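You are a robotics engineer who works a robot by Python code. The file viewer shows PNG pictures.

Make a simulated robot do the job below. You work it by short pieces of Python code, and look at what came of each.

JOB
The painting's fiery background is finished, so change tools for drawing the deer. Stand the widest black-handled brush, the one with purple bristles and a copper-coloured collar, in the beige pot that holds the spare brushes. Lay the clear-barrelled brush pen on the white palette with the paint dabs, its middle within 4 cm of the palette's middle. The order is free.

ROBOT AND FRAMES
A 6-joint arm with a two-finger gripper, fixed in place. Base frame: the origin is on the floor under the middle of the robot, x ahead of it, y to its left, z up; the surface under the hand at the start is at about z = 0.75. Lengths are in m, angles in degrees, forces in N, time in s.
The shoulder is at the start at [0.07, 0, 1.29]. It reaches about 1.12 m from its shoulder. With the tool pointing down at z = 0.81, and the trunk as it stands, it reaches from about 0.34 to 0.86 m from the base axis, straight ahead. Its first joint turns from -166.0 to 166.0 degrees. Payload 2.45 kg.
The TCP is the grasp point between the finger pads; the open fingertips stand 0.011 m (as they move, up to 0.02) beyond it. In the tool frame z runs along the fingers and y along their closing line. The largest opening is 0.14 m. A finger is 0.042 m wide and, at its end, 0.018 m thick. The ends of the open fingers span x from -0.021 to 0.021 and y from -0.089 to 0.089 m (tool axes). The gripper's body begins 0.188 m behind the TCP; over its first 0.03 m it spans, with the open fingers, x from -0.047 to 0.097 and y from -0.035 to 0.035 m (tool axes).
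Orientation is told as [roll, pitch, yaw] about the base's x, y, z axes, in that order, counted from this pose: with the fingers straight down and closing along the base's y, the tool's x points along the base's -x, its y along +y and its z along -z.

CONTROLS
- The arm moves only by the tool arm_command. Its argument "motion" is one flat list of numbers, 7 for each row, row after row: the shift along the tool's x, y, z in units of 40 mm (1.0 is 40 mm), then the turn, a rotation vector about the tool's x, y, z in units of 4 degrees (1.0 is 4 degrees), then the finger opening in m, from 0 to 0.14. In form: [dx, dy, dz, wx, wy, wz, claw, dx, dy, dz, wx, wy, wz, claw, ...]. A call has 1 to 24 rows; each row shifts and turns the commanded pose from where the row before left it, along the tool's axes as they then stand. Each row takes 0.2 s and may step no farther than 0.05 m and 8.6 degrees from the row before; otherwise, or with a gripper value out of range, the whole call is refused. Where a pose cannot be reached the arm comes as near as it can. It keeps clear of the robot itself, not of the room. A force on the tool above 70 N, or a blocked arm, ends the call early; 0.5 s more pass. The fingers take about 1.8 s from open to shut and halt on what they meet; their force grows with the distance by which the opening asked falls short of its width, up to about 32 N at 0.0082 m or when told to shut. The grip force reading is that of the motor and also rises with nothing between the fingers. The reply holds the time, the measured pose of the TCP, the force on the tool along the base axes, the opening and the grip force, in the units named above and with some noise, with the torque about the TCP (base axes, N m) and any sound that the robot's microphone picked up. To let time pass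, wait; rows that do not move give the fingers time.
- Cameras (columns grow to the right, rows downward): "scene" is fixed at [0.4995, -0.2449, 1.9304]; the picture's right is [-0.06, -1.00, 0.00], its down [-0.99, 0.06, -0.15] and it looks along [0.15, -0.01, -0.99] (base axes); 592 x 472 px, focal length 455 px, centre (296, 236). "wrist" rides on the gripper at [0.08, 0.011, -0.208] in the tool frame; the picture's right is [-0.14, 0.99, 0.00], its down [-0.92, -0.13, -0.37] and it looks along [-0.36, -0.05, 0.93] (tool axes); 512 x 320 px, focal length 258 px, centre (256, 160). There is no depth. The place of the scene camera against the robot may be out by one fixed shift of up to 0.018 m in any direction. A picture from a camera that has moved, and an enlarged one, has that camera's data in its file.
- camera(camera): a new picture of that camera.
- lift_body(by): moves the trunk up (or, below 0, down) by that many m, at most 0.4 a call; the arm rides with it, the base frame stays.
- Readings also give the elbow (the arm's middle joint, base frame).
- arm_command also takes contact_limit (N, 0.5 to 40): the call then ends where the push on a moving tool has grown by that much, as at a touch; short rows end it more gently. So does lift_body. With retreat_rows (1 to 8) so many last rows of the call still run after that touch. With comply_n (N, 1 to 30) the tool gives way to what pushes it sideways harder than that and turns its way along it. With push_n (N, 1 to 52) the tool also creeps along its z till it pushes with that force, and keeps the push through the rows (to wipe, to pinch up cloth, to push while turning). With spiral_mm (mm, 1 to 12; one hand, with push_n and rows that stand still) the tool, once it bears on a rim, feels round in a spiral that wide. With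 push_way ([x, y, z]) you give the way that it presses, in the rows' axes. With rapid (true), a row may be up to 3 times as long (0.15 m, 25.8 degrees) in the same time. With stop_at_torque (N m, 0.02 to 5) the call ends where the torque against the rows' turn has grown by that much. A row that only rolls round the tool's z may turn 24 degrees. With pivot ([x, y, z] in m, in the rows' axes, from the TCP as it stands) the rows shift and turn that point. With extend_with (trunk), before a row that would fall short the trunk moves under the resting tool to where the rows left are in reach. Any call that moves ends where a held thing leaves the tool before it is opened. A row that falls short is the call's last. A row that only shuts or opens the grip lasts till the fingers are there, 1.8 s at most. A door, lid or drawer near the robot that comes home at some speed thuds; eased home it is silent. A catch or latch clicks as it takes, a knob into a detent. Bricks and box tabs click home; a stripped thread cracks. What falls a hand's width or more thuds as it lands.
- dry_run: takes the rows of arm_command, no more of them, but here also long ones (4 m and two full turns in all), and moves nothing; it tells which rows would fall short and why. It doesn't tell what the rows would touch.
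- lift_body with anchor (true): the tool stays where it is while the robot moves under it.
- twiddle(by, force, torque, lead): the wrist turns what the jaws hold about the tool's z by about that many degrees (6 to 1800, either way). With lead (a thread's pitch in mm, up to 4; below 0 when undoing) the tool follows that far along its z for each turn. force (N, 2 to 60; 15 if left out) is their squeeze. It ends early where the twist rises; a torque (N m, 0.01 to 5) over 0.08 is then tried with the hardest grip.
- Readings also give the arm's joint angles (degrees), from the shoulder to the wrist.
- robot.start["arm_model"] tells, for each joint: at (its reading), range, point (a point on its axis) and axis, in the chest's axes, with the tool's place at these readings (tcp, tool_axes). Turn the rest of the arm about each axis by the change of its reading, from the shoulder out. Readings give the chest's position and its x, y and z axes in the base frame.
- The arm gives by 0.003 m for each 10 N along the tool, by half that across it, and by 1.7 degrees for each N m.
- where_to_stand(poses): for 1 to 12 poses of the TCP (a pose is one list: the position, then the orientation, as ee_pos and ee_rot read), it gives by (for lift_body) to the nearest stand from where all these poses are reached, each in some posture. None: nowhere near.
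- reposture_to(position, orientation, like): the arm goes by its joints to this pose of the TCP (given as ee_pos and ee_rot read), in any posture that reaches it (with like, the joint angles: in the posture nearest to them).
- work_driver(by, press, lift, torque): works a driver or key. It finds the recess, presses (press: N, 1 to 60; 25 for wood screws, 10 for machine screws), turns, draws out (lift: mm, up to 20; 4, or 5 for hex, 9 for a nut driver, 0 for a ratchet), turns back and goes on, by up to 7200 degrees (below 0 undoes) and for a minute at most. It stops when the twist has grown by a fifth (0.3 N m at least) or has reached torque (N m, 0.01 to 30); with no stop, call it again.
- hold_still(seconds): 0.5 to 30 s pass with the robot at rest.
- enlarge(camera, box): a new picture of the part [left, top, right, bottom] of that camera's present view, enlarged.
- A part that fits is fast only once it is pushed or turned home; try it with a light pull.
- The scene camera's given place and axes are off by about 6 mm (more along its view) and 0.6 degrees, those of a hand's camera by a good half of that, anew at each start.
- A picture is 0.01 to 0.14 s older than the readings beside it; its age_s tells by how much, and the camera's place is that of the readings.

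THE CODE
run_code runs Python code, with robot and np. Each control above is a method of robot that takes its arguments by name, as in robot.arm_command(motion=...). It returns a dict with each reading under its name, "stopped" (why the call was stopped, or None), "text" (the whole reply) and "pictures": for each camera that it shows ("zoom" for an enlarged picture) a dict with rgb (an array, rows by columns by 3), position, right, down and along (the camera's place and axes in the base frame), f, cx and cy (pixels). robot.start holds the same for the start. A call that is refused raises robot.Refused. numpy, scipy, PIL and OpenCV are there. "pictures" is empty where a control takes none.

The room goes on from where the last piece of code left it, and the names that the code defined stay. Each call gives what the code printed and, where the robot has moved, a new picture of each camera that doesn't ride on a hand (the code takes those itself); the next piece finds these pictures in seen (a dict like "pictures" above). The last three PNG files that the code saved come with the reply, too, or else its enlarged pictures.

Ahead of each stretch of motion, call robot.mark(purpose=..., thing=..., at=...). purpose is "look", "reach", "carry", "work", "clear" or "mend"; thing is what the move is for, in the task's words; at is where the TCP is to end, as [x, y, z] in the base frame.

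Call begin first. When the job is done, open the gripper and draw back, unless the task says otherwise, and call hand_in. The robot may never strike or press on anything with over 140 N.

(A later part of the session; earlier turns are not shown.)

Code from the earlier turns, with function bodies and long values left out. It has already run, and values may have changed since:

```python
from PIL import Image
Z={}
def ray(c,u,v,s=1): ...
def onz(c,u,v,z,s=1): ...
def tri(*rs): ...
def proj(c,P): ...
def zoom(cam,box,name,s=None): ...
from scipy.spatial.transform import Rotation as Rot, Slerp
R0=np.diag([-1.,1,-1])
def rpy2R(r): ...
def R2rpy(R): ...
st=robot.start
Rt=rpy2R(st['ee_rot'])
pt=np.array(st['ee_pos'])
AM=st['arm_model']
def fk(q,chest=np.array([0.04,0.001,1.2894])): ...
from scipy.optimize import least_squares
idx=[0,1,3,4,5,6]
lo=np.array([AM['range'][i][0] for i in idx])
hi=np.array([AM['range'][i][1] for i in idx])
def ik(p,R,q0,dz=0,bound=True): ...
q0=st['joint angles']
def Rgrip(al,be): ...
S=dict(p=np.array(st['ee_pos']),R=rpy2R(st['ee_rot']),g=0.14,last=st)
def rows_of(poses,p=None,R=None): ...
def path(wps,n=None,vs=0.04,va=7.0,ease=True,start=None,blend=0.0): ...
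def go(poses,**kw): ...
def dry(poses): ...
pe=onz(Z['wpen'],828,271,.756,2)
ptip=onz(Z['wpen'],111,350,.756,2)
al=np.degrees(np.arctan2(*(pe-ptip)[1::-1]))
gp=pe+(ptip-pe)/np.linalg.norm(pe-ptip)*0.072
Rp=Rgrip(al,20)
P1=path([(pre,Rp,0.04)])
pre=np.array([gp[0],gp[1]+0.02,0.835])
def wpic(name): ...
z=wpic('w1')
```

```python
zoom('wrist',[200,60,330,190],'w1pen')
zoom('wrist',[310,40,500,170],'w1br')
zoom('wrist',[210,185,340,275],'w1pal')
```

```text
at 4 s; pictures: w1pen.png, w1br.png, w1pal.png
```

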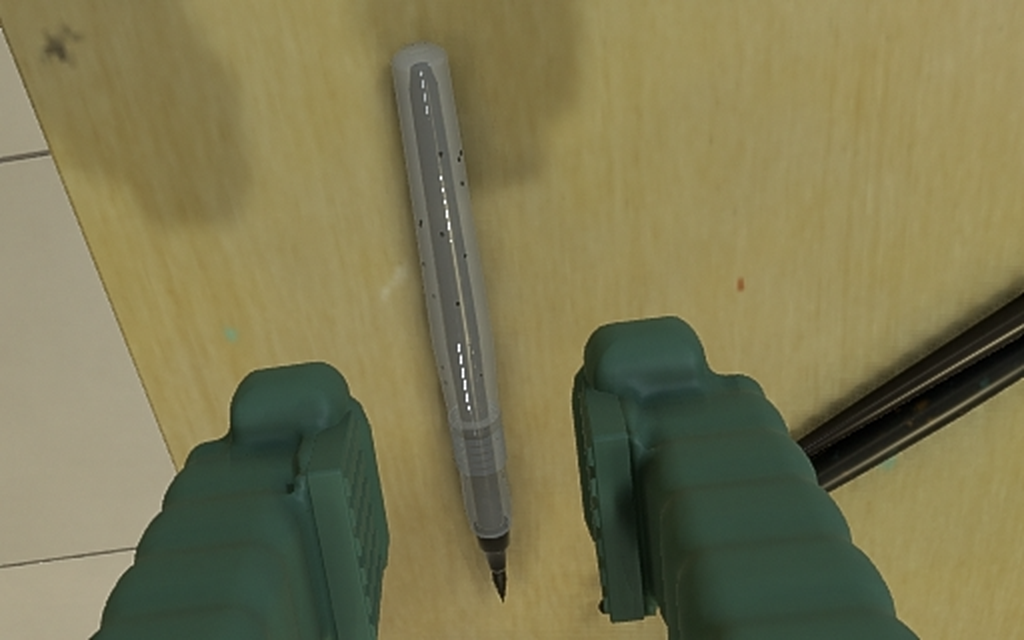

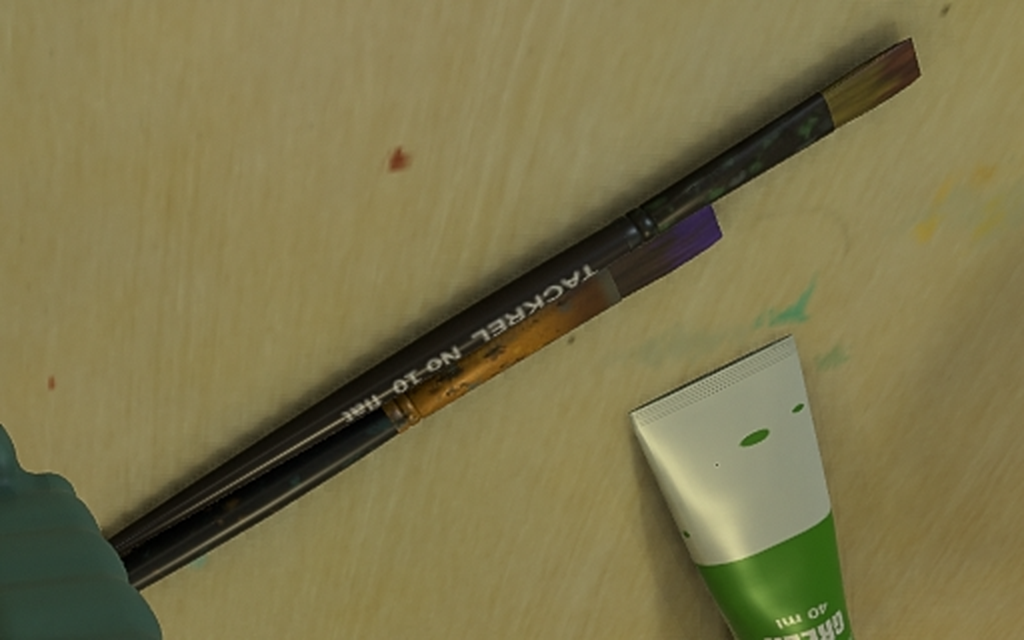

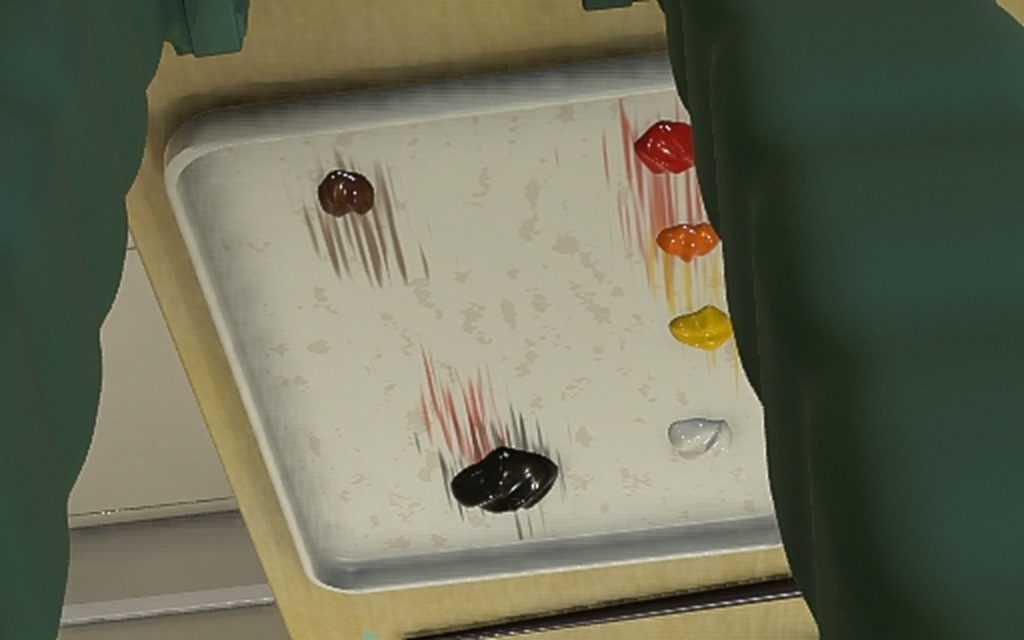

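```python
prs=dict(red1=('wbr',714,318,'w1br',399,160),red2=('wbr',551,136,'w1pen',740,285),teal=('wbr',389,263,'w1pen',888,464),teal2=('wpen',496,52,'w1pen',231,334),dk=('wbr',798,568,'w1br',945,11),dk2=('wbr',590,457,'w1br',571,341),
 pc2=('wbr',668,513,'w1br',721,235),n1=('wbr',788,554,'w1br',912,38),n2=('wbr',767,570,'w1br',919,75),
 pentip=('wpen',111,350,'w1pen',504,602),penend=('wpen',828,271,'w1pen',418,47),
 black=('wpal',350,320,'w1pal',505,480),brown=('wpal',722,203,'w1pal',346,193),white=('wpal',431,464,'w1pal',700,437),palc=('wpal',170,172,'w1pal',322,588))
for k,(a,u,v,b,u2,v2) in prs.items():
    p,e=tri(ray(Z[a],u,v,2),ray(Z[b],u2,v2,2))
    print(k,p,np.round(e,4),'| z=.75:',onz(Z[a],u,v,.75,2)[:2],onz(Z[b],u2,v2,.75,2)[:2])
c=Z['w1pen']
for v,(a,b) in {100:(394,452),250:(417,482),430:(450,503)}.items():
    A=onz(c,a,v,.756,2);B=onz(c,b,v,.756,2);print((A+B)/2,np.linalg.norm(A-B))
print('palette (scene)',[onz(Z['pal'],u,v,.762)[:2] for u,v in[(58,105),(478,82),(514,380),(84,406),(284,243)]])
print('dabs(scene)',{k:onz(Z['pal'],u,v,.754)[:2] for k,(u,v) in dict(red=(123,168),orange=(195,160),yellow=(269,152),white=(377,150),black=(407,260),brown=(143,322)).items()})
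```

```text
red1 [ 0.6178 -0.4406  0.7562] [0.0003 0.0003] | z=.75: [ 0.6207 -0.4414] [ 0.6212 -0.4438]
red2 [ 0.5467 -0.4825  0.7545] [0.0007 0.0007] | z=.75: [ 0.5478 -0.4831] [ 0.5482 -0.4859]
teal [ 0.5843 -0.5439  0.7549] [0.001 0.001] | z=.75: [ 0.5855 -0.5452] [ 0.5871 -0.549 ]
teal2 [ 0.4281 -0.4758  0.7523] [0.0011 0.0011] | z=.75: [ 0.4278 -0.4754] [ 0.428  -0.4782]
dk [ 0.7176 -0.427   0.7579] [0.0001 0.0001] | z=.75: [ 0.7232 -0.428 ] [ 0.7247 -0.4306]
dk2 [ 0.6646 -0.491   0.7567] [0.0003 0.0003] | z=.75: [ 0.6683 -0.4926] [ 0.6696 -0.4959]
pc2 [ 0.6887 -0.4679  0.7591] [0.0002 0.0002] | z=.75: [ 0.6944 -0.4697] [ 0.6961 -0.4736]
n1 [ 0.7079 -0.4287  0.7637] [0.0003 0.0003] | z=.75: [ 0.7169 -0.4306] [ 0.7203 -0.4351]
n2 [ 0.7143 -0.4373  0.762 ] [0. 0.] | z=.75: [ 0.7225 -0.4389] [ 0.7251 -0.4432]
pentip [ 0.4798 -0.5701  0.76  ] [0.001 0.001] | z=.75: [ 0.4819 -0.5732] [ 0.4799 -0.5814]
penend [ 0.4834 -0.4129  0.7595] [0.001 0.001] | z=.75: [ 0.4856 -0.413 ] [ 0.4836 -0.4175]
black [ 0.4745 -0.7638  0.7569] [0.0016 0.0016] | z=.75: [ 0.4749 -0.7676] [ 0.4751 -0.778 ]
brown [ 0.453  -0.6369  0.7558] [0.0012 0.0012] | z=.75: [ 0.4534 -0.6389] [ 0.4529 -0.6455]
white [ 0.5261 -0.7557  0.7561] [0.0014 0.0014] | z=.75: [ 0.5269 -0.759 ] [ 0.5281 -0.7679]
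palc [ 0.4196 -0.7973  0.7632] [0.0021 0.0021] | z=.75: [ 0.4202 -0.8056] [ 0.4169 -0.8264]
[ 0.483  -0.4261  0.756 ] 0.011784509650761684
[ 0.4829 -0.4613  0.756 ] 0.014410079184587216
[ 0.4815 -0.5128  0.756 ] 0.01318714745586661
palette (scene) [array([ 0.5408, -0.6063]), array([ 0.5388, -0.8073]), array([ 0.3993, -0.8054]), array([ 0.4003, -0.6031]), array([ 0.4693, -0.7057])]
dabs(scene) {'red': array([ 0.5092, -0.6365]), 'orange': array([ 0.5108, -0.6712]), 'yellow': array([ 0.5123, -0.707 ]), 'white': array([ 0.5099, -0.7586]), 'black': array([ 0.4574, -0.7662]), 'brown': array([ 0.4366, -0.6378])}
at 4 s; pictures: none, as the robot has not moved
```

```python
gp=np.array([0.4827,-0.4855,0.0])
r=go(path([([gp[0],gp[1]+0.002,0.781],Rp,0.036)],n=4))
r=go(path([([gp[0],gp[1],0.7725],Rp,0.036)],n=6,ease=False),contact_limit=2.5)
z=wpic('w2')
```

```text
t: 4.9
ee_pos: [0.4833, -0.4819, 0.7818]
ee_rot: [-0.2, -19.8, -91.0]
ft_force: [0.6, 0.3, -0.8]
wrist_torque: [0.03, 0.0, 0.02]
finger_gap: 0.0363
grip_force: 0.0
joint angles: [42.0, 64.7, 0.0, 95.9, -68.4, 16.0, 114.8]
elbow: [0.3627, -0.264, 1.4297]
joints allow a turn about the tool's z of: [60.0, -290.0]
trunk travel left (down, up): [-0.1, 0.13]
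chest position: [0.0401, 0.0009, 1.2894]
chest axes: [[1.0, 0.0, -0.0001], [0.0, 1.0, 0.0001], [0.0001, -0.0001, 1.0]]
stopped: None | err mm [0.6 1.6 0.8] deg 0.38
t: 6.4
ee_pos: [0.4831, -0.4846, 0.7723]
ee_rot: [-0.1, -19.9, -91.0]
ft_force: [0.5, -0.4, -0.4]
wrist_torque: [-0.01, 0.0, 0.05]
finger_gap: 0.0363
grip_force: 0.1
joint angles: [42.1, 65.8, 0.0, 95.1, -69.7, 15.9, 116.0]
elbow: [0.3641, -0.2634, 1.4233]
joints allow a turn about the tool's z of: [60.0, -290.0]
trunk travel left (down, up): [-0.1, 0.13]
chest position: [0.04, 0.001, 1.2894]
chest axes: [[1.0, 0.0, 0.0], [0.0, 1.0, 0.0], [0.0, 0.0, 1.0]]
stopped: None | err mm [ 0.4  0.9 -0.2] deg 0.33
at 6 s; pictures: scene, w2.png
```

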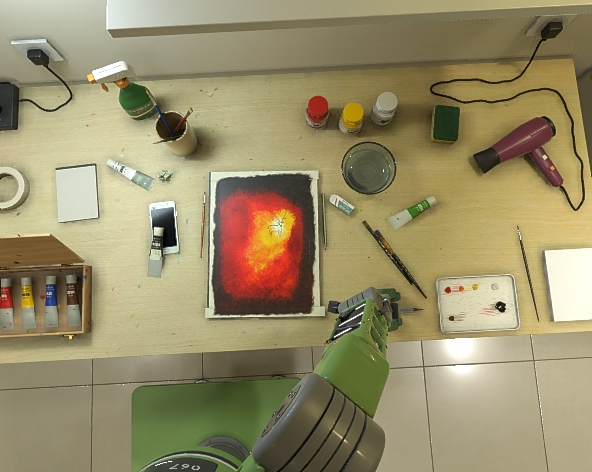

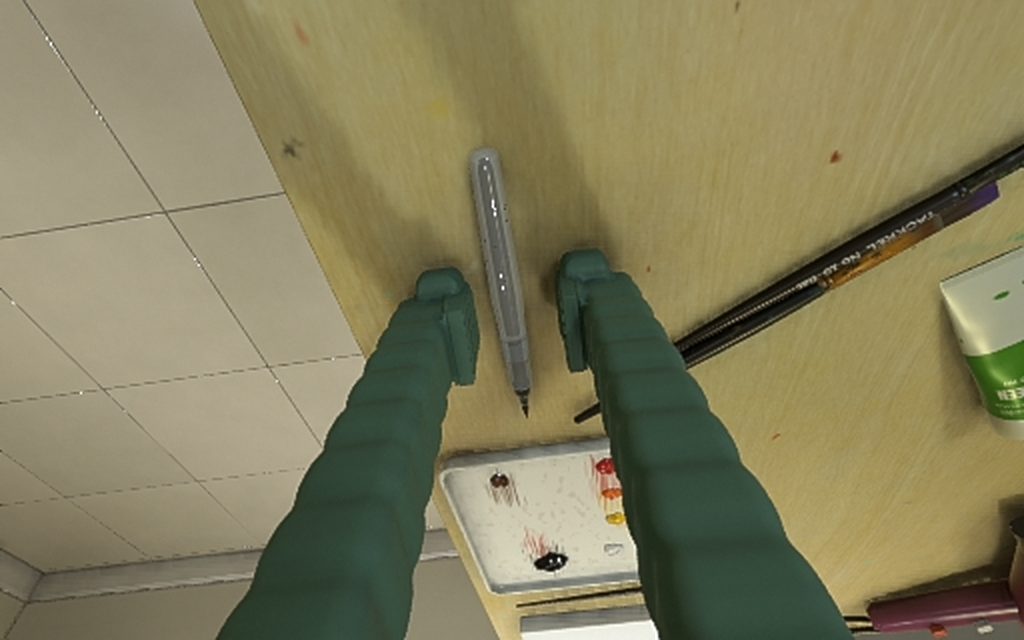

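```python
zoom('wrist',[190,110,330,215],'w2pen')
zoom('wrist',[310,60,512,190],'w2br')
```

```text
at 6 s; pictures: w2pen.png, w2br.png
```

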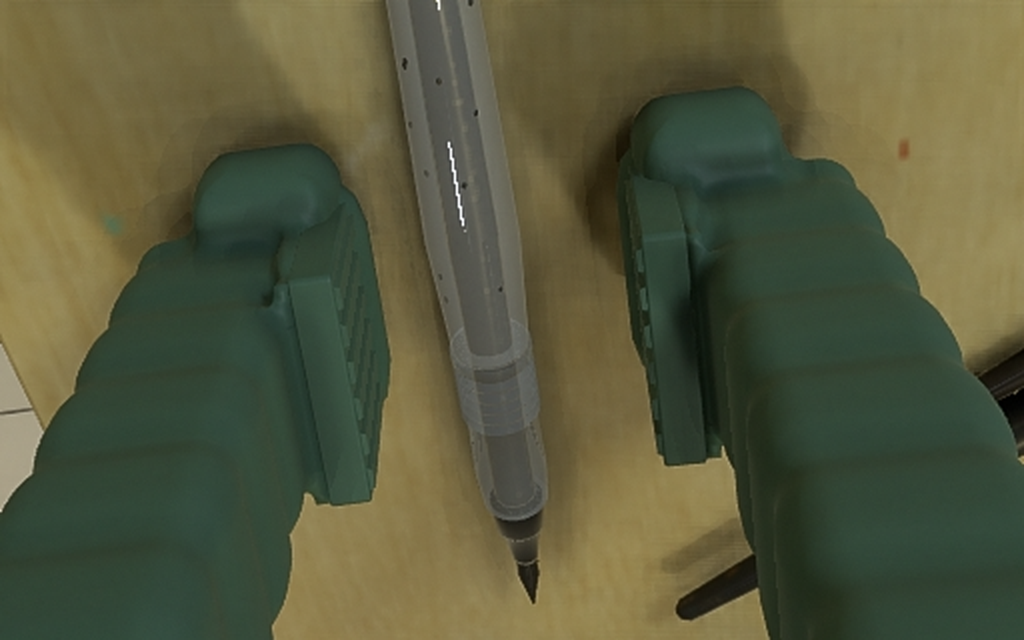

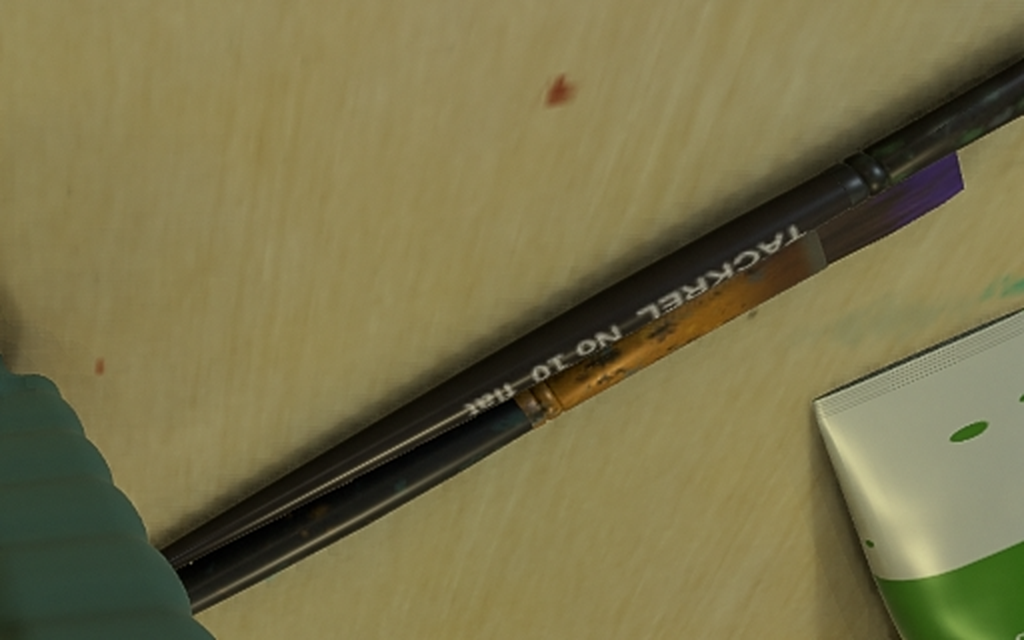

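```python
obs=dict(
 red1=[('wbr',714,318),('w1br',399,160),('w2br',559,92)],
 red2=[('wbr',551,136),('w1pen',740,285),('w2pen',904,150)],
 teal=[('wbr',389,263),('w1pen',888,464)],
 teal2=[('wpen',496,52),('w1pen',231,334),('w2pen',112,224)],
 dk=[('wbr',798,568),('w1br',945,11)],
 dk2=[('wbr',590,457),('w1br',571,341),('w2br',753,315)],
 pc2=[('wbr',668,513),('w1br',721,235),('w2br',963,188)],
 pentip=[('wpen',111,350),('w1pen',504,602),('w2pen',535,604)],
 bend=[('wbr',231,66),('w2pen',683,611)],
 black=[('wpal',350,320),('w1pal',505,480)],brown=[('wpal',722,203),('w1pal',346,193)],white=[('wpal',431,464),('w1pal',700,437)])
table={'red1','red2','teal','teal2','dk','dk2'}
CAL=np.zeros(6)
def cc(c,x=None):
    x=CAL if x is None else x
    M=np.c_[c['right'],c['down'],c['along']];M2=M@Rot.from_rotvec(x[3:6]).as_matrix()
    d=dict(c);d['position']=c['position']+M@x[:3];d['right'],d['down'],d['along']=M2.T;return d
def fit(obs,table,zt=None):
    keys=list(obs)
    P0=np.array([tri(*[ray(Z[a],u,v,2) for a,u,v in obs[k]])[0] for k in keys])
    def f(x):
        res=list(x[:3]/0.003)+list(x[3:6]/0.005);P=x[7:].reshape(-1,3)
        for k,p in zip(keys,P):
            for a,u,v in obs[k]:
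                o,d=ray(cc(Z[a],x),u,v,2);w=p-o;e=w-d*(w@d);res+=list(e/(0.0003+0.001*np.linalg.norm(w)))
            if k in table: res.append((p[2]-x[6])/0.0002)
        if zt: res.append((x[6]-zt)/0.0005)
        return np.array(res)
    s=least_squares(f,np.r_[np.zeros(6),.752,P0.ravel()]);C=np.linalg.inv(s.jac.T@s.jac)
    print('cal',s.x[:3],np.degrees(s.x[3:6]),'table',s.x[6],'+-',C[6,6]**.5,'cost',s.cost)
    for k,p in zip(keys,s.x[7:].reshape(-1,3)):print(k,p)
    return s.x
x=fit(obs,table)
for uv in [(355,197),(331,275),(370,500),(390,360),(365,215)]:
    o,d=ray(Z['w2pen'],*uv,2);Rt=rpy2R(S['last']['ee_rot']);pt=np.array(S['last']['ee_pos']); o=Rt.T@(o-pt); d=Rt.T@d
    print(uv,[np.round(o+d*(y-o[1])/d[1],4) for y in(-0.016,-0.018,-0.02)])
```

```text
cal [-0.0004  0.001   0.0004] [-0.0027 -0.1325  0.0573] table 0.7555300192263984 +- 0.0033808514287765293 cost 6.557970531248323
red1 [ 0.6178 -0.4427  0.7555]
red2 [ 0.5461 -0.484   0.7555]
teal [ 0.5839 -0.5453  0.7555]
teal2 [ 0.4278 -0.4761  0.7555]
dk [ 0.7192 -0.4296  0.7555]
dk2 [ 0.6653 -0.4938  0.7555]
pc2 [ 0.6885 -0.47    0.7593]
pentip [ 0.4791 -0.5705  0.7625]
bend [ 0.5057 -0.5768  0.7643]
black [ 0.4737 -0.7652  0.7576]
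brown [ 0.4524 -0.638   0.7567]
white [ 0.5253 -0.7573  0.7565]
(355, 197) [array([ 0.0165, -0.016 ,  0.0001]), array([ 0.0118, -0.018 ,  0.0156]), array([ 0.0071, -0.02  ,  0.031 ])]
(331, 275) [array([ 0.0178, -0.016 , -0.0345]), array([ 0.0132, -0.018 , -0.0216]), array([ 0.0086, -0.02  , -0.0087])]
(370, 500) [array([-0.0116, -0.016 , -0.037 ]), array([-0.0183, -0.018 , -0.0243]), array([-0.0251, -0.02  , -0.0115])]
(390, 360) [array([-0.0118, -0.016 ,  0.0071]), array([-0.0186, -0.018 ,  0.0231]), array([-0.0253, -0.02  ,  0.039 ])]
(365, 215) [array([ 0.0113, -0.016 ,  0.0077]), array([ 0.0062, -0.018 ,  0.0237]), array([ 0.0011, -0.02  ,  0.0397])]
at 6 s; pictures: none, as the robot has not moved
```

```python
r=go([(S['p'],S['R'],0.009)])
z=wpic('w3')
```

```text
t: 7.4
ee_pos: [0.4831, -0.4851, 0.7723]
ee_rot: [-0.1, -19.9, -91.0]
ft_force: [0.1, 0.8, 0.5]
mean force: [0.11, -0.05, 0.06]
wrist_torque: [0.01, -0.03, -0.02]
finger_gap: 0.014
grip_force: 14.2
joint angles: [42.1, 65.8, 0.0, 95.1, -69.5, 15.9, 115.9]
elbow: [0.3663, -0.2658, 1.423]
joints allow a turn about the tool's z of: [60.0, -290.0]
trunk travel left (down, up): [-0.1, 0.13]
chest position: [0.04, 0.001, 1.2894]
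chest axes: [[1.0, 0.0, 0.0], [0.0, 1.0, 0.0], [0.0, 0.0, 1.0]]
stopped: None | err mm [ 0.4  0.4 -0.2] deg 0.33
at 7 s; pictures: scene, w3.png
```

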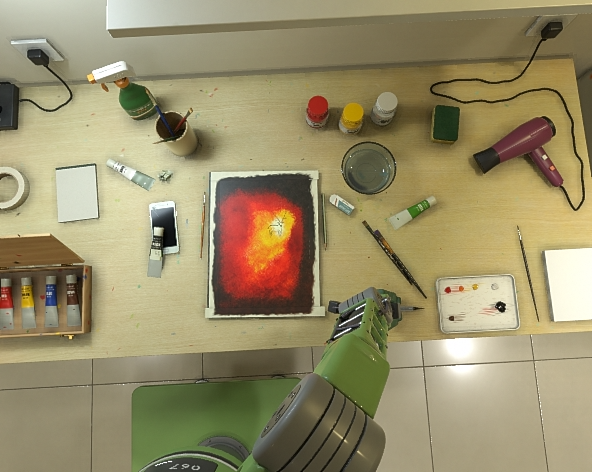

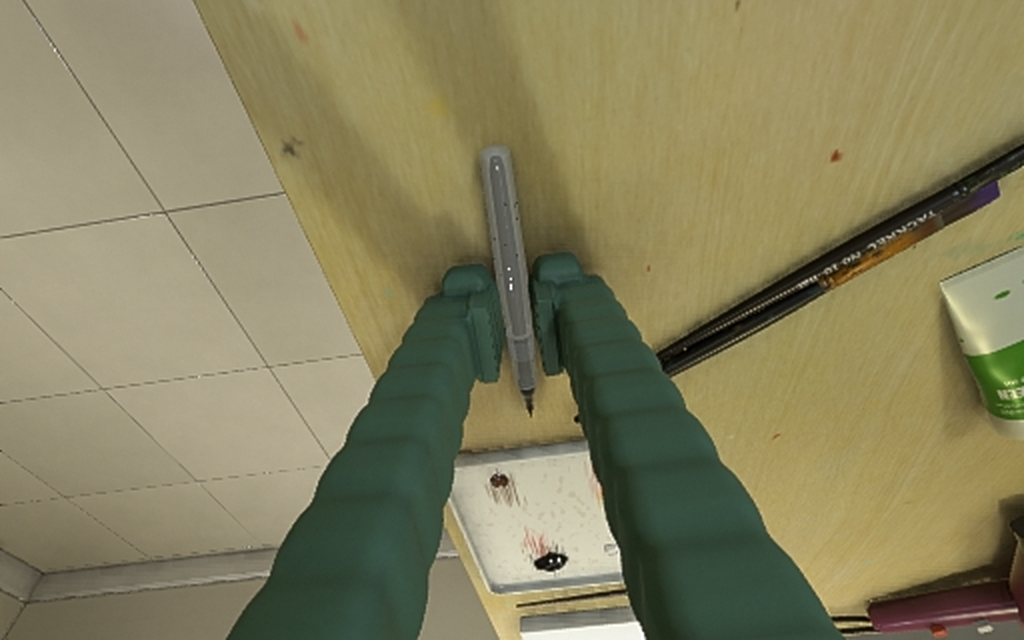

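```python
S['g']=0.009
Rq=Rgrip(100,20); tp=np.array([0.4854,-0.6957,0.775])
robot.mark(purpose='carry',thing='clear-barrelled brush pen',at=tp.tolist())
P=path([([0.483,-0.490,0.822],Rp,0.009),([tp[0],tp[1]+0.004,0.822],Rq,0.009),([tp[0],tp[1],0.786],Rq,0.009)],vs=0.03,blend=0.8)
print(len(P));r=go(P)
z=wpic('w4');zoom('wrist',[170,50,350,240],'w4z')
```

```text
12
t: 10.3
ee_pos: [0.486, -0.6944, 0.7868]
ee_rot: [0.0, -20.2, -80.0]
ft_force: [-0.3, 0.3, 0.4]
wrist_torque: [-0.03, -0.03, 0.0]
finger_gap: 0.014
grip_force: 14.5
joint angles: [55.8, 77.7, 0.0, 59.0, -18.8, 26.0, 39.8]
elbow: [0.3012, -0.3423, 1.339]
joints allow a turn about the tool's z of: [130.0, -210.0]
trunk travel left (down, up): [-0.1, 0.13]
chest position: [0.0398, 0.0011, 1.2894]
chest axes: [[1.0, 0.0, 0.0001], [0.0, 1.0, -0.0001], [-0.0001, 0.0001, 1.0]]
stopped: None | err mm [0.6 1.3 0.8] deg 0.2
at 10 s; pictures: scene, w4.png, w4z.png
```

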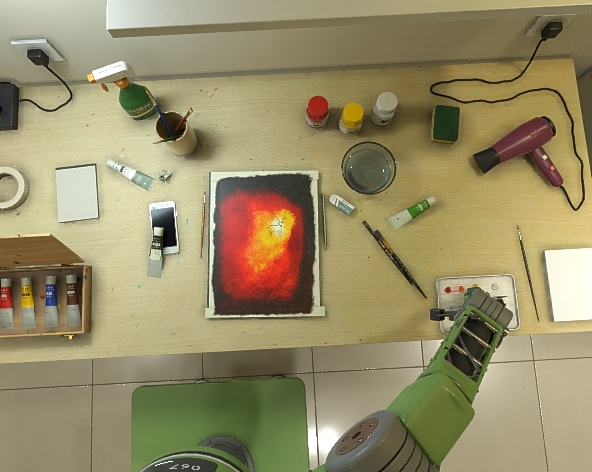

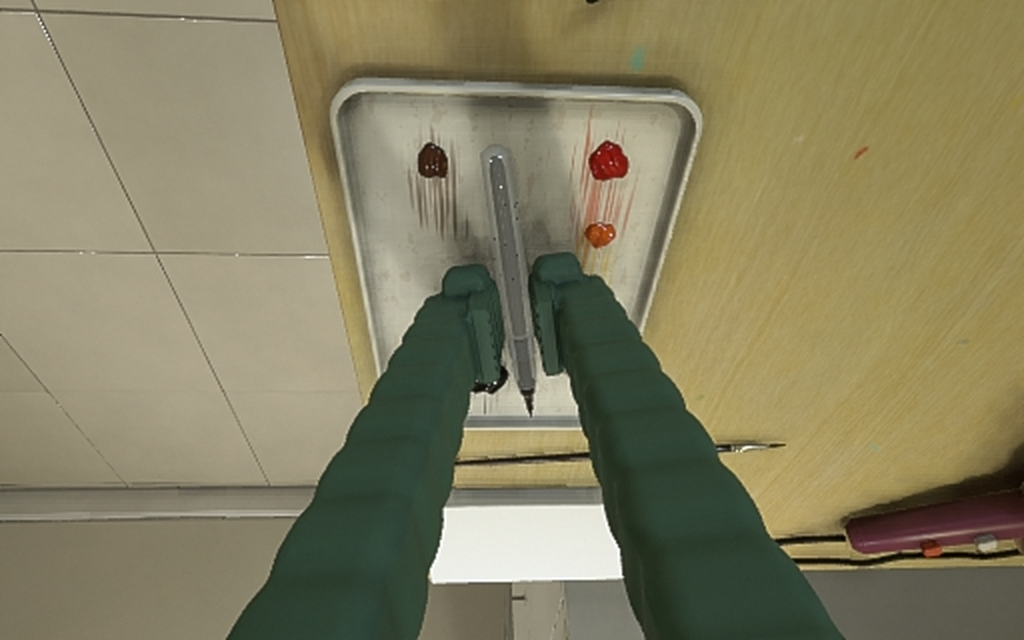

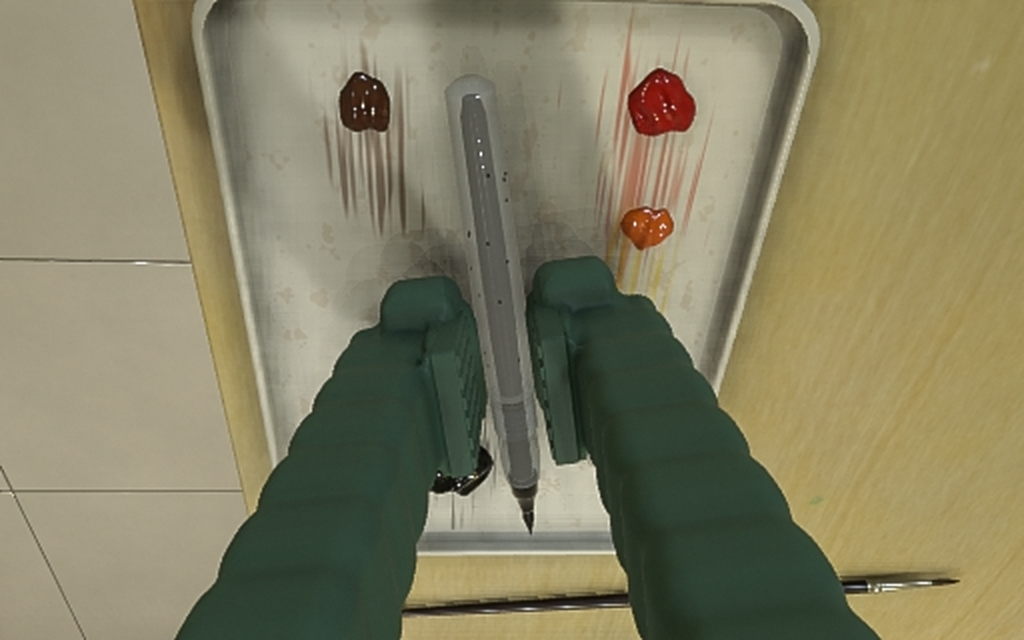

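```python
P=[(np.array([tp[0],tp[1],zz]),Rq,0.009) for zz in (0.782,0.779,0.7775,0.7765,0.7755,0.7745,0.7735,0.7725,0.7715)]
r=go(P,contact_limit=2.0)
z=wpic('w5')
```

```text
t: 12.1
ee_pos: [0.4855, -0.6939, 0.7771]
ee_rot: [0.0, -20.1, -79.9]
ft_force: [-1.2, 0.7, 0.6]
wrist_torque: [-0.02, 0.01, 0.04]
finger_gap: 0.014
grip_force: 14.2
joint angles: [55.9, 79.0, 0.0, 57.9, -18.8, 25.9, 39.8]
elbow: [0.3045, -0.3439, 1.33]
joints allow a turn about the tool's z of: [130.0, -210.0]
trunk travel left (down, up): [-0.1, 0.13]
chest position: [0.04, 0.001, 1.2894]
chest axes: [[1.0, 0.0, 0.0], [0.0, 1.0, 0.0], [0.0, 0.0, 1.0]]
stopped in row 7: the force on the tool changed by as much as was asked; the commanded pose now lies on the row's line, as far along as the tool got
stopped: stopped in row 7: the force on the tool changed by as much as was asked; the commanded pose now lies on the row's line, as far along as the tool got | err mm [0.1 1.8 5.6] deg 0.14
at 12 s; pictures: scene, w5.png
```

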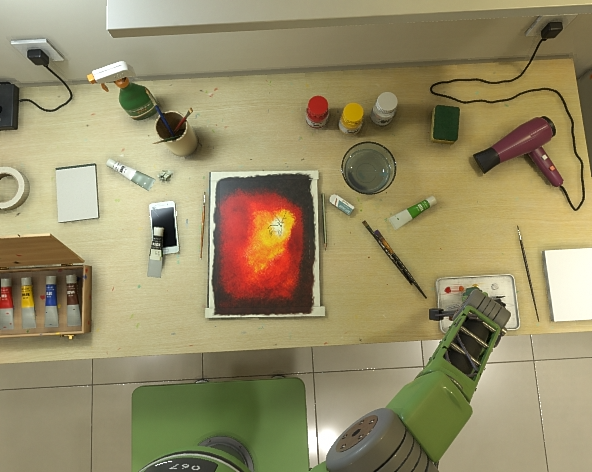

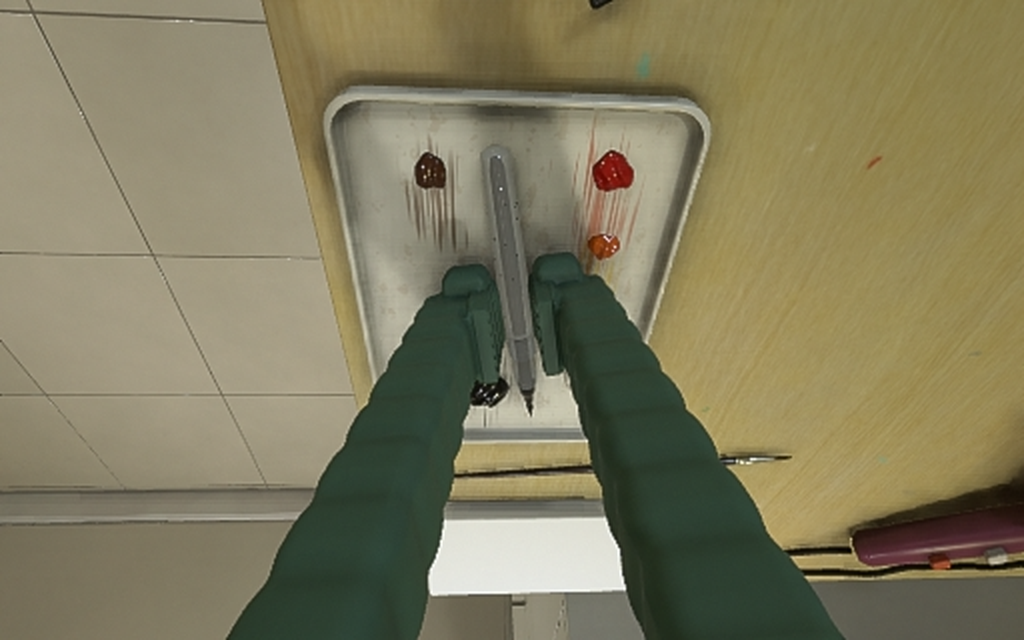

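```python
CAL=x[:6].copy()
robot.mark(purpose='clear',thing='clear-barrelled brush pen',at=[0.4855,-0.690,0.815])
r=go([(S['p'],S['R'],0.025)])
Rb=Rgrip(32,0); tg=np.array([0.5268,-0.5635,0.772])
P=path([([0.4855,-0.690,0.825],Rq,0.025),([tg[0],tg[1],0.84],Rb,0.02),([tg[0],tg[1],0.812],Rb,0.02)],vs=0.03,blend=0.7)
P=[(a,b,0.025 if i<4 else 0.02) for i,(a,b,c) in enumerate(P)]
print(len(P));dry(P)
robot.mark(purpose='reach',thing='widest black-handled brush (its free tail)',at=tg.tolist())
r=go(P)
z=wpic('w6');zoom('wrist',[170,0,350,240],'w6z')
```

```text
t: 12.9
ee_pos: [0.4854, -0.6939, 0.7772]
ee_rot: [0.0, -20.1, -79.9]
ft_force: [0.1, -0.1, 0.4]
mean force: [0.29, 0.03, 0.35]
wrist_torque: [0.0, 0.01, 0.04]
finger_gap: 0.0243
grip_force: 0.1
joint angles: [55.9, 79.0, 0.0, 57.9, -18.8, 25.8, 39.8]
elbow: [0.3045, -0.3439, 1.33]
joints allow a turn about the tool's z of: [130.0, -210.0]
trunk travel left (down, up): [-0.1, 0.13]
chest position: [0.04, 0.001, 1.2894]
chest axes: [[1.0, 0.0, 0.0], [0.0, 1.0, 0.0], [0.0, 0.0, 1.0]]
stopped: None | err mm [-0.1  0.   0.1] deg 0.0
15
every row is in reach
t: 16.4
ee_pos: [0.5277, -0.563, 0.8113]
ee_rot: [-0.1, -0.1, -147.7]
ft_force: [0.4, 0.2, 0.0]
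wrist_torque: [0.02, -0.02, -0.01]
finger_gap: 0.0196
grip_force: 0.0
joint angles: [51.0, 75.3, 0.0, 56.3, 0.1, 48.5, 96.7]
elbow: [0.3307, -0.3219, 1.3564]
joints allow a turn about the tool's z of: [70.0, -270.0]
trunk travel left (down, up): [-0.1, 0.13]
chest position: [0.0399, 0.001, 1.2894]
chest axes: [[1.0, 0.0, 0.0001], [0.0, 1.0, 0.0], [-0.0001, 0.0, 1.0]]
stopped: None | err mm [ 0.9  0.5 -0.7] deg 0.33
at 16 s; pictures: scene, w6.png, w6z.png
```

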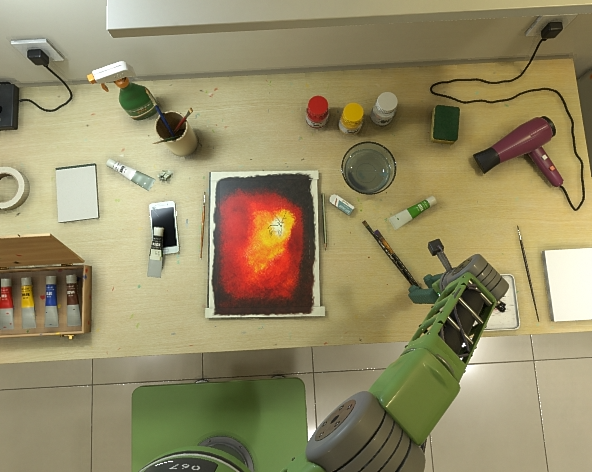

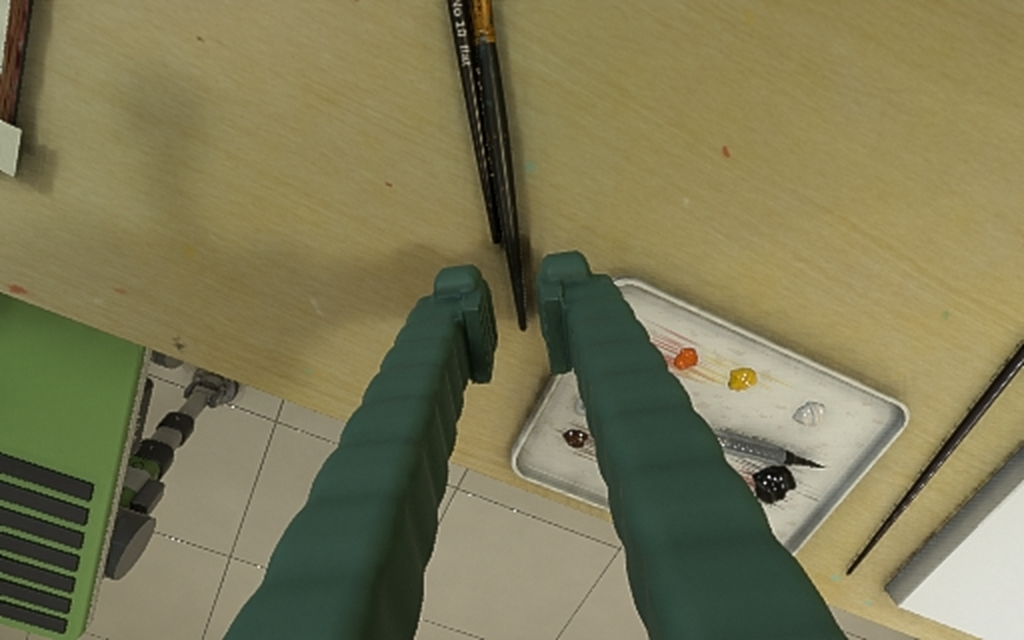

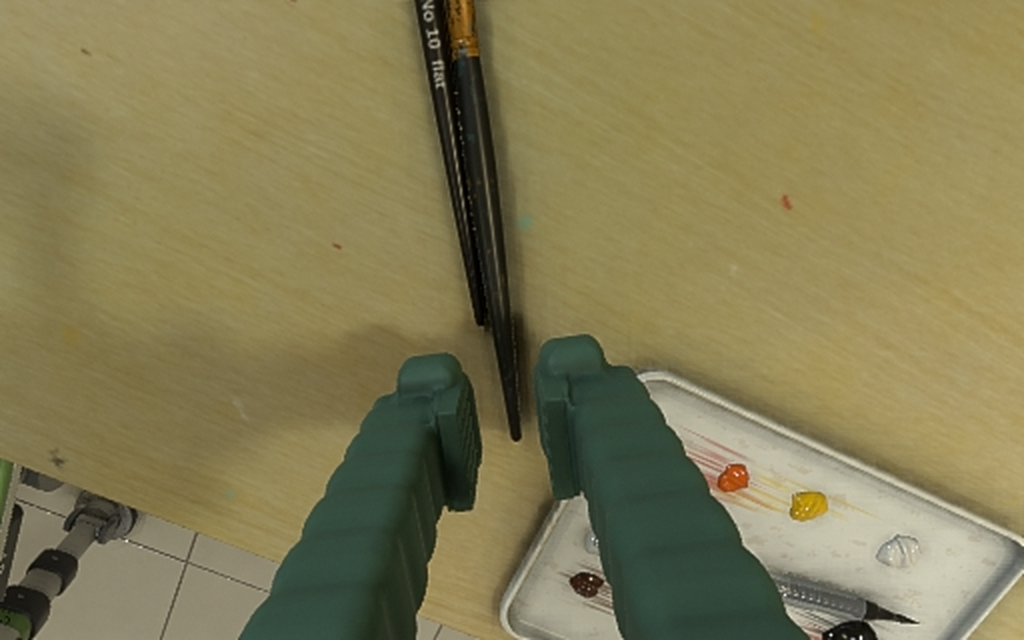

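```python
obs['red2'].append(('w6z',337,246));obs['teal'].append(('w6z',526,223));obs['teal2'].append(('w6z',229,494));obs['bend'].append(('w6z',516,436))
obs['brown'].append(('w6z',588,585));obs['white'].append(('w6z',898,551))
obs['n10e']=[('wbr',361,154),('w6z',481,321)]
obs['ferr']=[('wbr',539,371),('w6z',466,55)]
x=fit(obs,table);CAL=x[:6].copy()
c=cc(Z['w6z'])
for v,(a,b) in {60:(454,483),200:(471,498),330:(492,511),380:(501,517),430:(510,522)}.items():
    A=onz(c,a,v,.761,2);B=onz(c,b,v,.761,2);print((A+B)/2,np.linalg.norm(A-B))
print('rim',[onz(c,u,v,.765,2) for u,v in[(555,503),(505,600),(638,373),(660,370)]])
```

```text
cal [-0.0018 -0.0011  0.001 ] [-0.0549  0.0515 -0.0754] table 0.7532623548773387 +- 0.0017292774792629943 cost 14.14657057107745
red1 [ 0.6176 -0.4416  0.7533]
red2 [ 0.5459 -0.4833  0.7533]
teal [ 0.5835 -0.5446  0.7533]
teal2 [ 0.4273 -0.4757  0.7533]
dk [ 0.7193 -0.4281  0.7533]
dk2 [ 0.6654 -0.4927  0.7533]
pc2 [ 0.6889 -0.4688  0.7568]
pentip [ 0.479  -0.5702  0.7603]
bend [ 0.5061 -0.5761  0.7619]
black [ 0.4742 -0.7646  0.7559]
brown [ 0.4522 -0.6371  0.7555]
white [ 0.5252 -0.7542  0.7563]
n10e [ 0.5428 -0.5442  0.7561]
ferr [ 0.6241 -0.5027  0.7623]
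[ 0.6229 -0.5044  0.761 ] 0.009666850751024813
[ 0.5845 -0.5272  0.761 ] 0.009642132525362387
[ 0.544  -0.5523  0.761 ] 0.007266376932578985
[ 0.527  -0.5633  0.761 ] 0.00629058817211923
[ 0.5089 -0.5747  0.761 ] 0.004854030493783233
rim [array([ 0.4874, -0.6025,  0.765 ]), array([ 0.4349, -0.6036,  0.765 ]), array([ 0.5513, -0.6068,  0.765 ]), array([ 0.5559, -0.6139,  0.765 ])]
at 16 s; pictures: none, as the robot has not moved
```

```python
Rb=Rgrip(31.8,0); tg=np.array([0.5262,-0.5638,0.7725])
P=[(np.array([tg[0],tg[1],zz]),Rb,0.02) for zz in (0.803,0.791,0.783,0.779)]
r=go(P)
P=[(np.array([tg[0],tg[1],zz]),Rb,0.02) for zz in (0.777,0.7755,0.7745,0.7735,0.7725)]
r=go(P,contact_limit=2.5)
z=wpic('w7');zoom('wrist',[190,90,330,220],'w7z')
```

```text
t: 17.6
ee_pos: [0.5261, -0.5633, 0.7797]
ee_rot: [0.0, 0.0, -148.3]
ft_force: [0.4, -0.5, 0.5]
wrist_torque: [-0.01, -0.04, 0.02]
finger_gap: 0.0196
grip_force: 0.0
joint angles: [51.0, 79.1, 0.0, 53.4, 0.1, 47.6, 97.1]
elbow: [0.3307, -0.3178, 1.3319]
joints allow a turn about the tool's z of: [70.0, -270.0]
trunk travel left (down, up): [-0.1, 0.13]
chest position: [0.0399, 0.0011, 1.2894]
chest axes: [[1.0, 0.0, 0.0001], [0.0, 1.0, -0.0001], [-0.0001, 0.0001, 1.0]]
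stopped: None | err mm [-0.1  0.5  0.7] deg 0.1
t: 18.8
ee_pos: [0.5286, -0.5647, 0.7727]
ee_rot: [0.0, 0.1, -148.3]
ft_force: [-0.4, -0.2, 0.2]
wrist_torque: [0.0, 0.01, 0.01]
finger_gap: 0.0196
grip_force: 0.0
joint angles: [51.0, 79.9, 0.0, 52.5, 0.1, 47.6, 97.1]
elbow: [0.3322, -0.3231, 1.3213]
joints allow a turn about the tool's z of: [70.0, -270.0]
trunk travel left (down, up): [-0.1, 0.13]
chest position: [0.04, 0.0009, 1.2894]
chest axes: [[1.0, 0.0, 0.0], [0.0, 1.0, 0.0], [0.0, 0.0, 1.0]]
stopped: None | err mm [ 2.4 -0.9  0.2] deg 0.14
at 19 s; pictures: scene, w7.png, w7z.png
```

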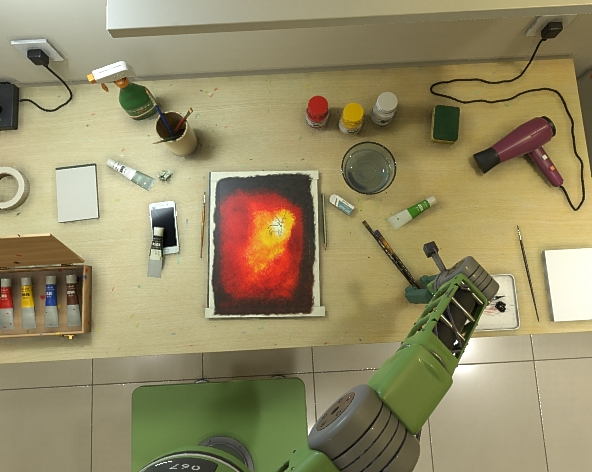

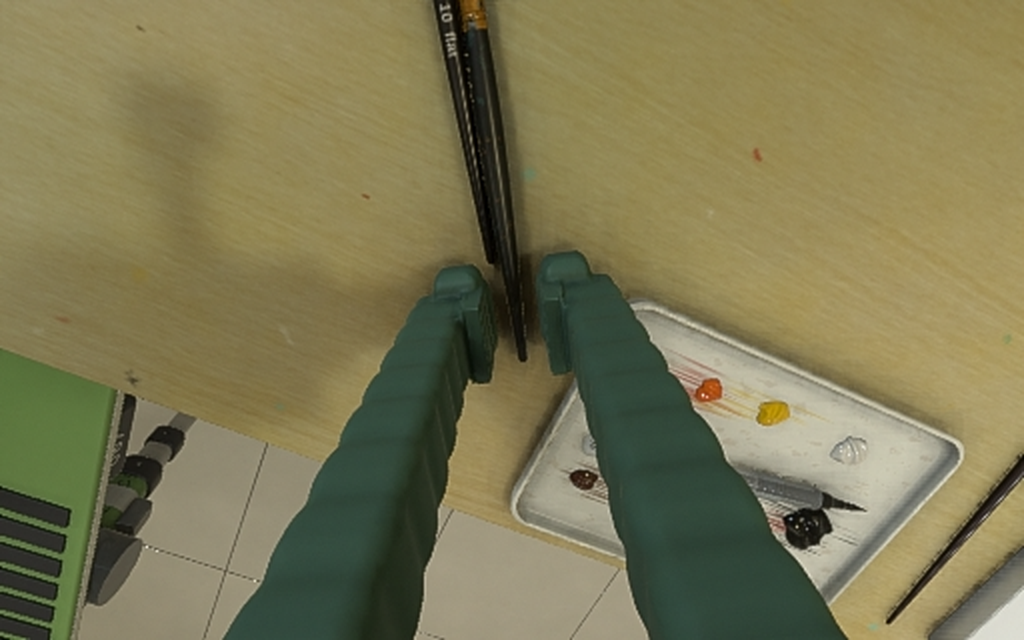

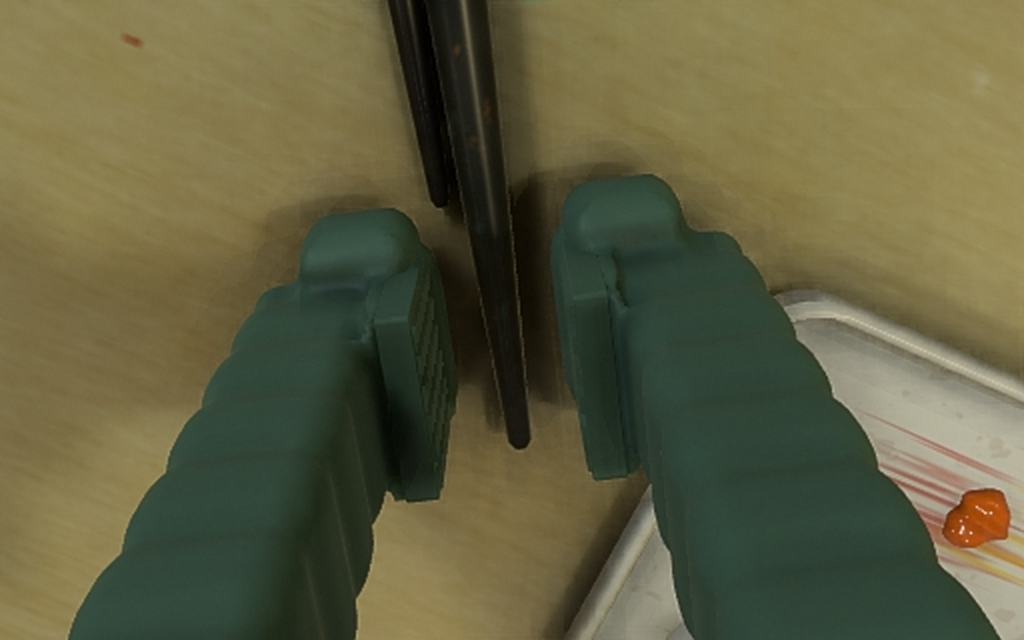

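```python
r=go([(S['p'],S['R'],0.0)])
z=wpic('w8');zoom('wrist',[190,90,330,220],'w8z')
```

```text
t: 20.0
ee_pos: [0.5285, -0.5646, 0.7729]
ee_rot: [0.1, 0.1, -148.3]
ft_force: [-0.4, 0.2, 0.8]
mean force: [0.12, 0.09, 0.43]
wrist_torque: [0.0, 0.03, -0.01]
finger_gap: 0.0001
grip_force: 27.2
joint angles: [51.0, 79.9, 0.0, 52.6, 0.1, 47.5, 97.1]
elbow: [0.3319, -0.3225, 1.3221]
joints allow a turn about the tool's z of: [70.0, -270.0]
trunk travel left (down, up): [-0.1, 0.13]
chest position: [0.04, 0.001, 1.2894]
chest axes: [[1.0, 0.0, 0.0], [0.0, 1.0, 0.0], [0.0, 0.0, 1.0]]
stopped: None | err mm [ 2.3 -0.8  0.4] deg 0.17
at 20 s; pictures: scene, w8.png, w8z.png
```

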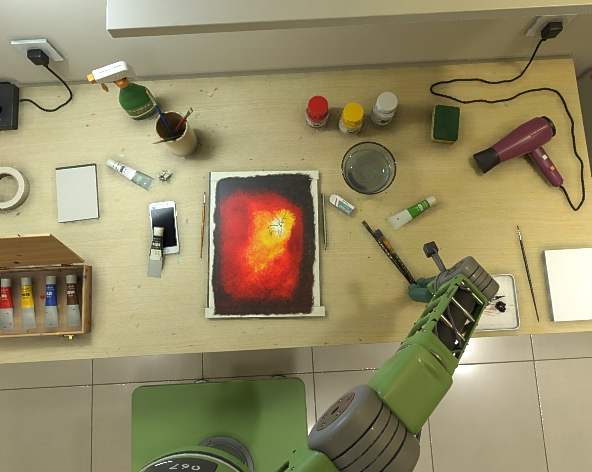

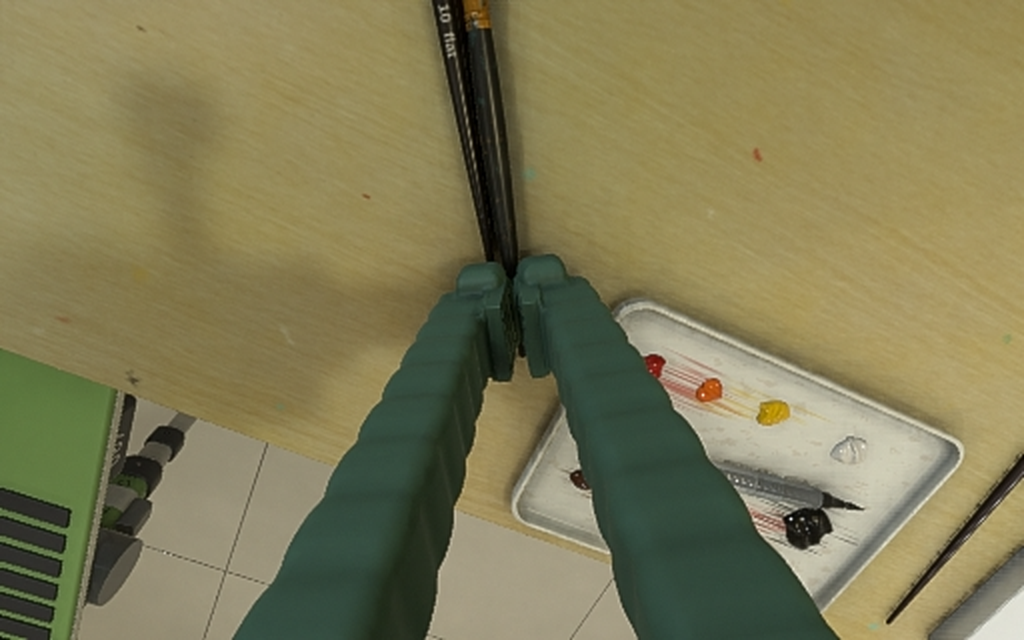

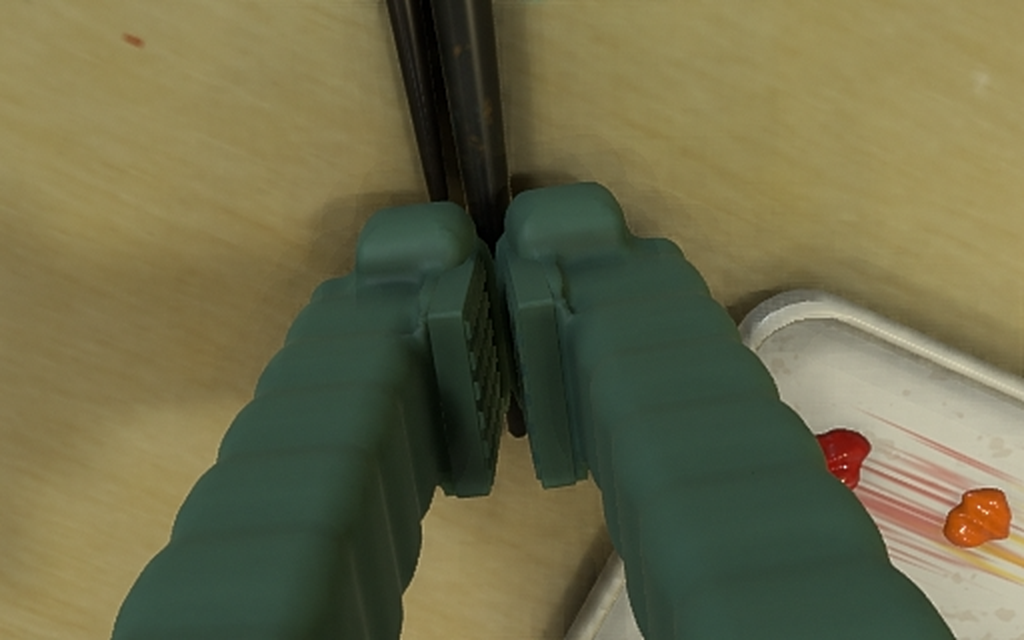

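```python
robot.mark(purpose='mend',thing='widest black-handled brush (its free tail)',at=[0.527,-0.5635,0.767])
r=go([(S['p'],S['R'],0.018)])
p0=S['p'].copy()+np.array([-0.001,0.0005,0])
P=[(np.array([p0[0],p0[1],zz]),Rb,0.018) for zz in np.arange(0.7715,0.7615,-0.001)]
r=go(P,contact_limit=2.5)
z=wpic('w9');zoom('wrist',[190,90,330,220],'w9z')
```

```text
t: 21.0
ee_pos: [0.5276, -0.5643, 0.7729]
ee_rot: [0.0, 0.1, -148.3]
ft_force: [-0.4, 0.0, 0.1]
mean force: [-0.06, -0.2, 0.68]
wrist_torque: [0.04, -0.01, 0.0]
finger_gap: 0.0183
grip_force: 0.0
joint angles: [51.0, 80.0, 0.0, 52.5, 0.1, 47.5, 97.1]
elbow: [0.3337, -0.3238, 1.3249]
joints allow a turn about the tool's z of: [70.0, -270.0]
trunk travel left (down, up): [-0.1, 0.13]
chest position: [0.04, 0.001, 1.2894]
chest axes: [[1.0, 0.0, 0.0], [0.0, 1.0, 0.0], [0.0, 0.0, 1.0]]
stopped: None | err mm [ 1.4 -0.5  0.4] deg 0.14
t: 22.6
ee_pos: [0.527, -0.5634, 0.7712]
ee_rot: [0.0, 0.1, -148.3]
ft_force: [0.7, -0.3, 1.1]
wrist_torque: [0.02, 0.02, -0.01]
finger_gap: 0.0183
grip_force: 0.1
joint angles: [51.1, 80.2, 0.0, 52.6, 0.1, 47.3, 97.1]
elbow: [0.3323, -0.3244, 1.3208]
joints allow a turn about the tool's z of: [70.0, -270.0]
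trunk travel left (down, up): [-0.1, 0.13]
chest position: [0.04, 0.001, 1.2894]
chest axes: [[1.0, 0.0, 0.0], [0.0, 1.0, 0.0], [0.0, 0.0, 1.0]]
stopped in row 5: the force on the tool changed by as much as was asked; the commanded pose now lies on the row's line, as far along as the tool got
stopped: stopped in row 5: the force on the tool changed by as much as was asked; the commanded pose now lies on the row's line, as far along as the tool got | err mm [ 1.8 -0.1  9.7] deg 0.14
at 23 s; pictures: scene, w9.png, w9z.png
```

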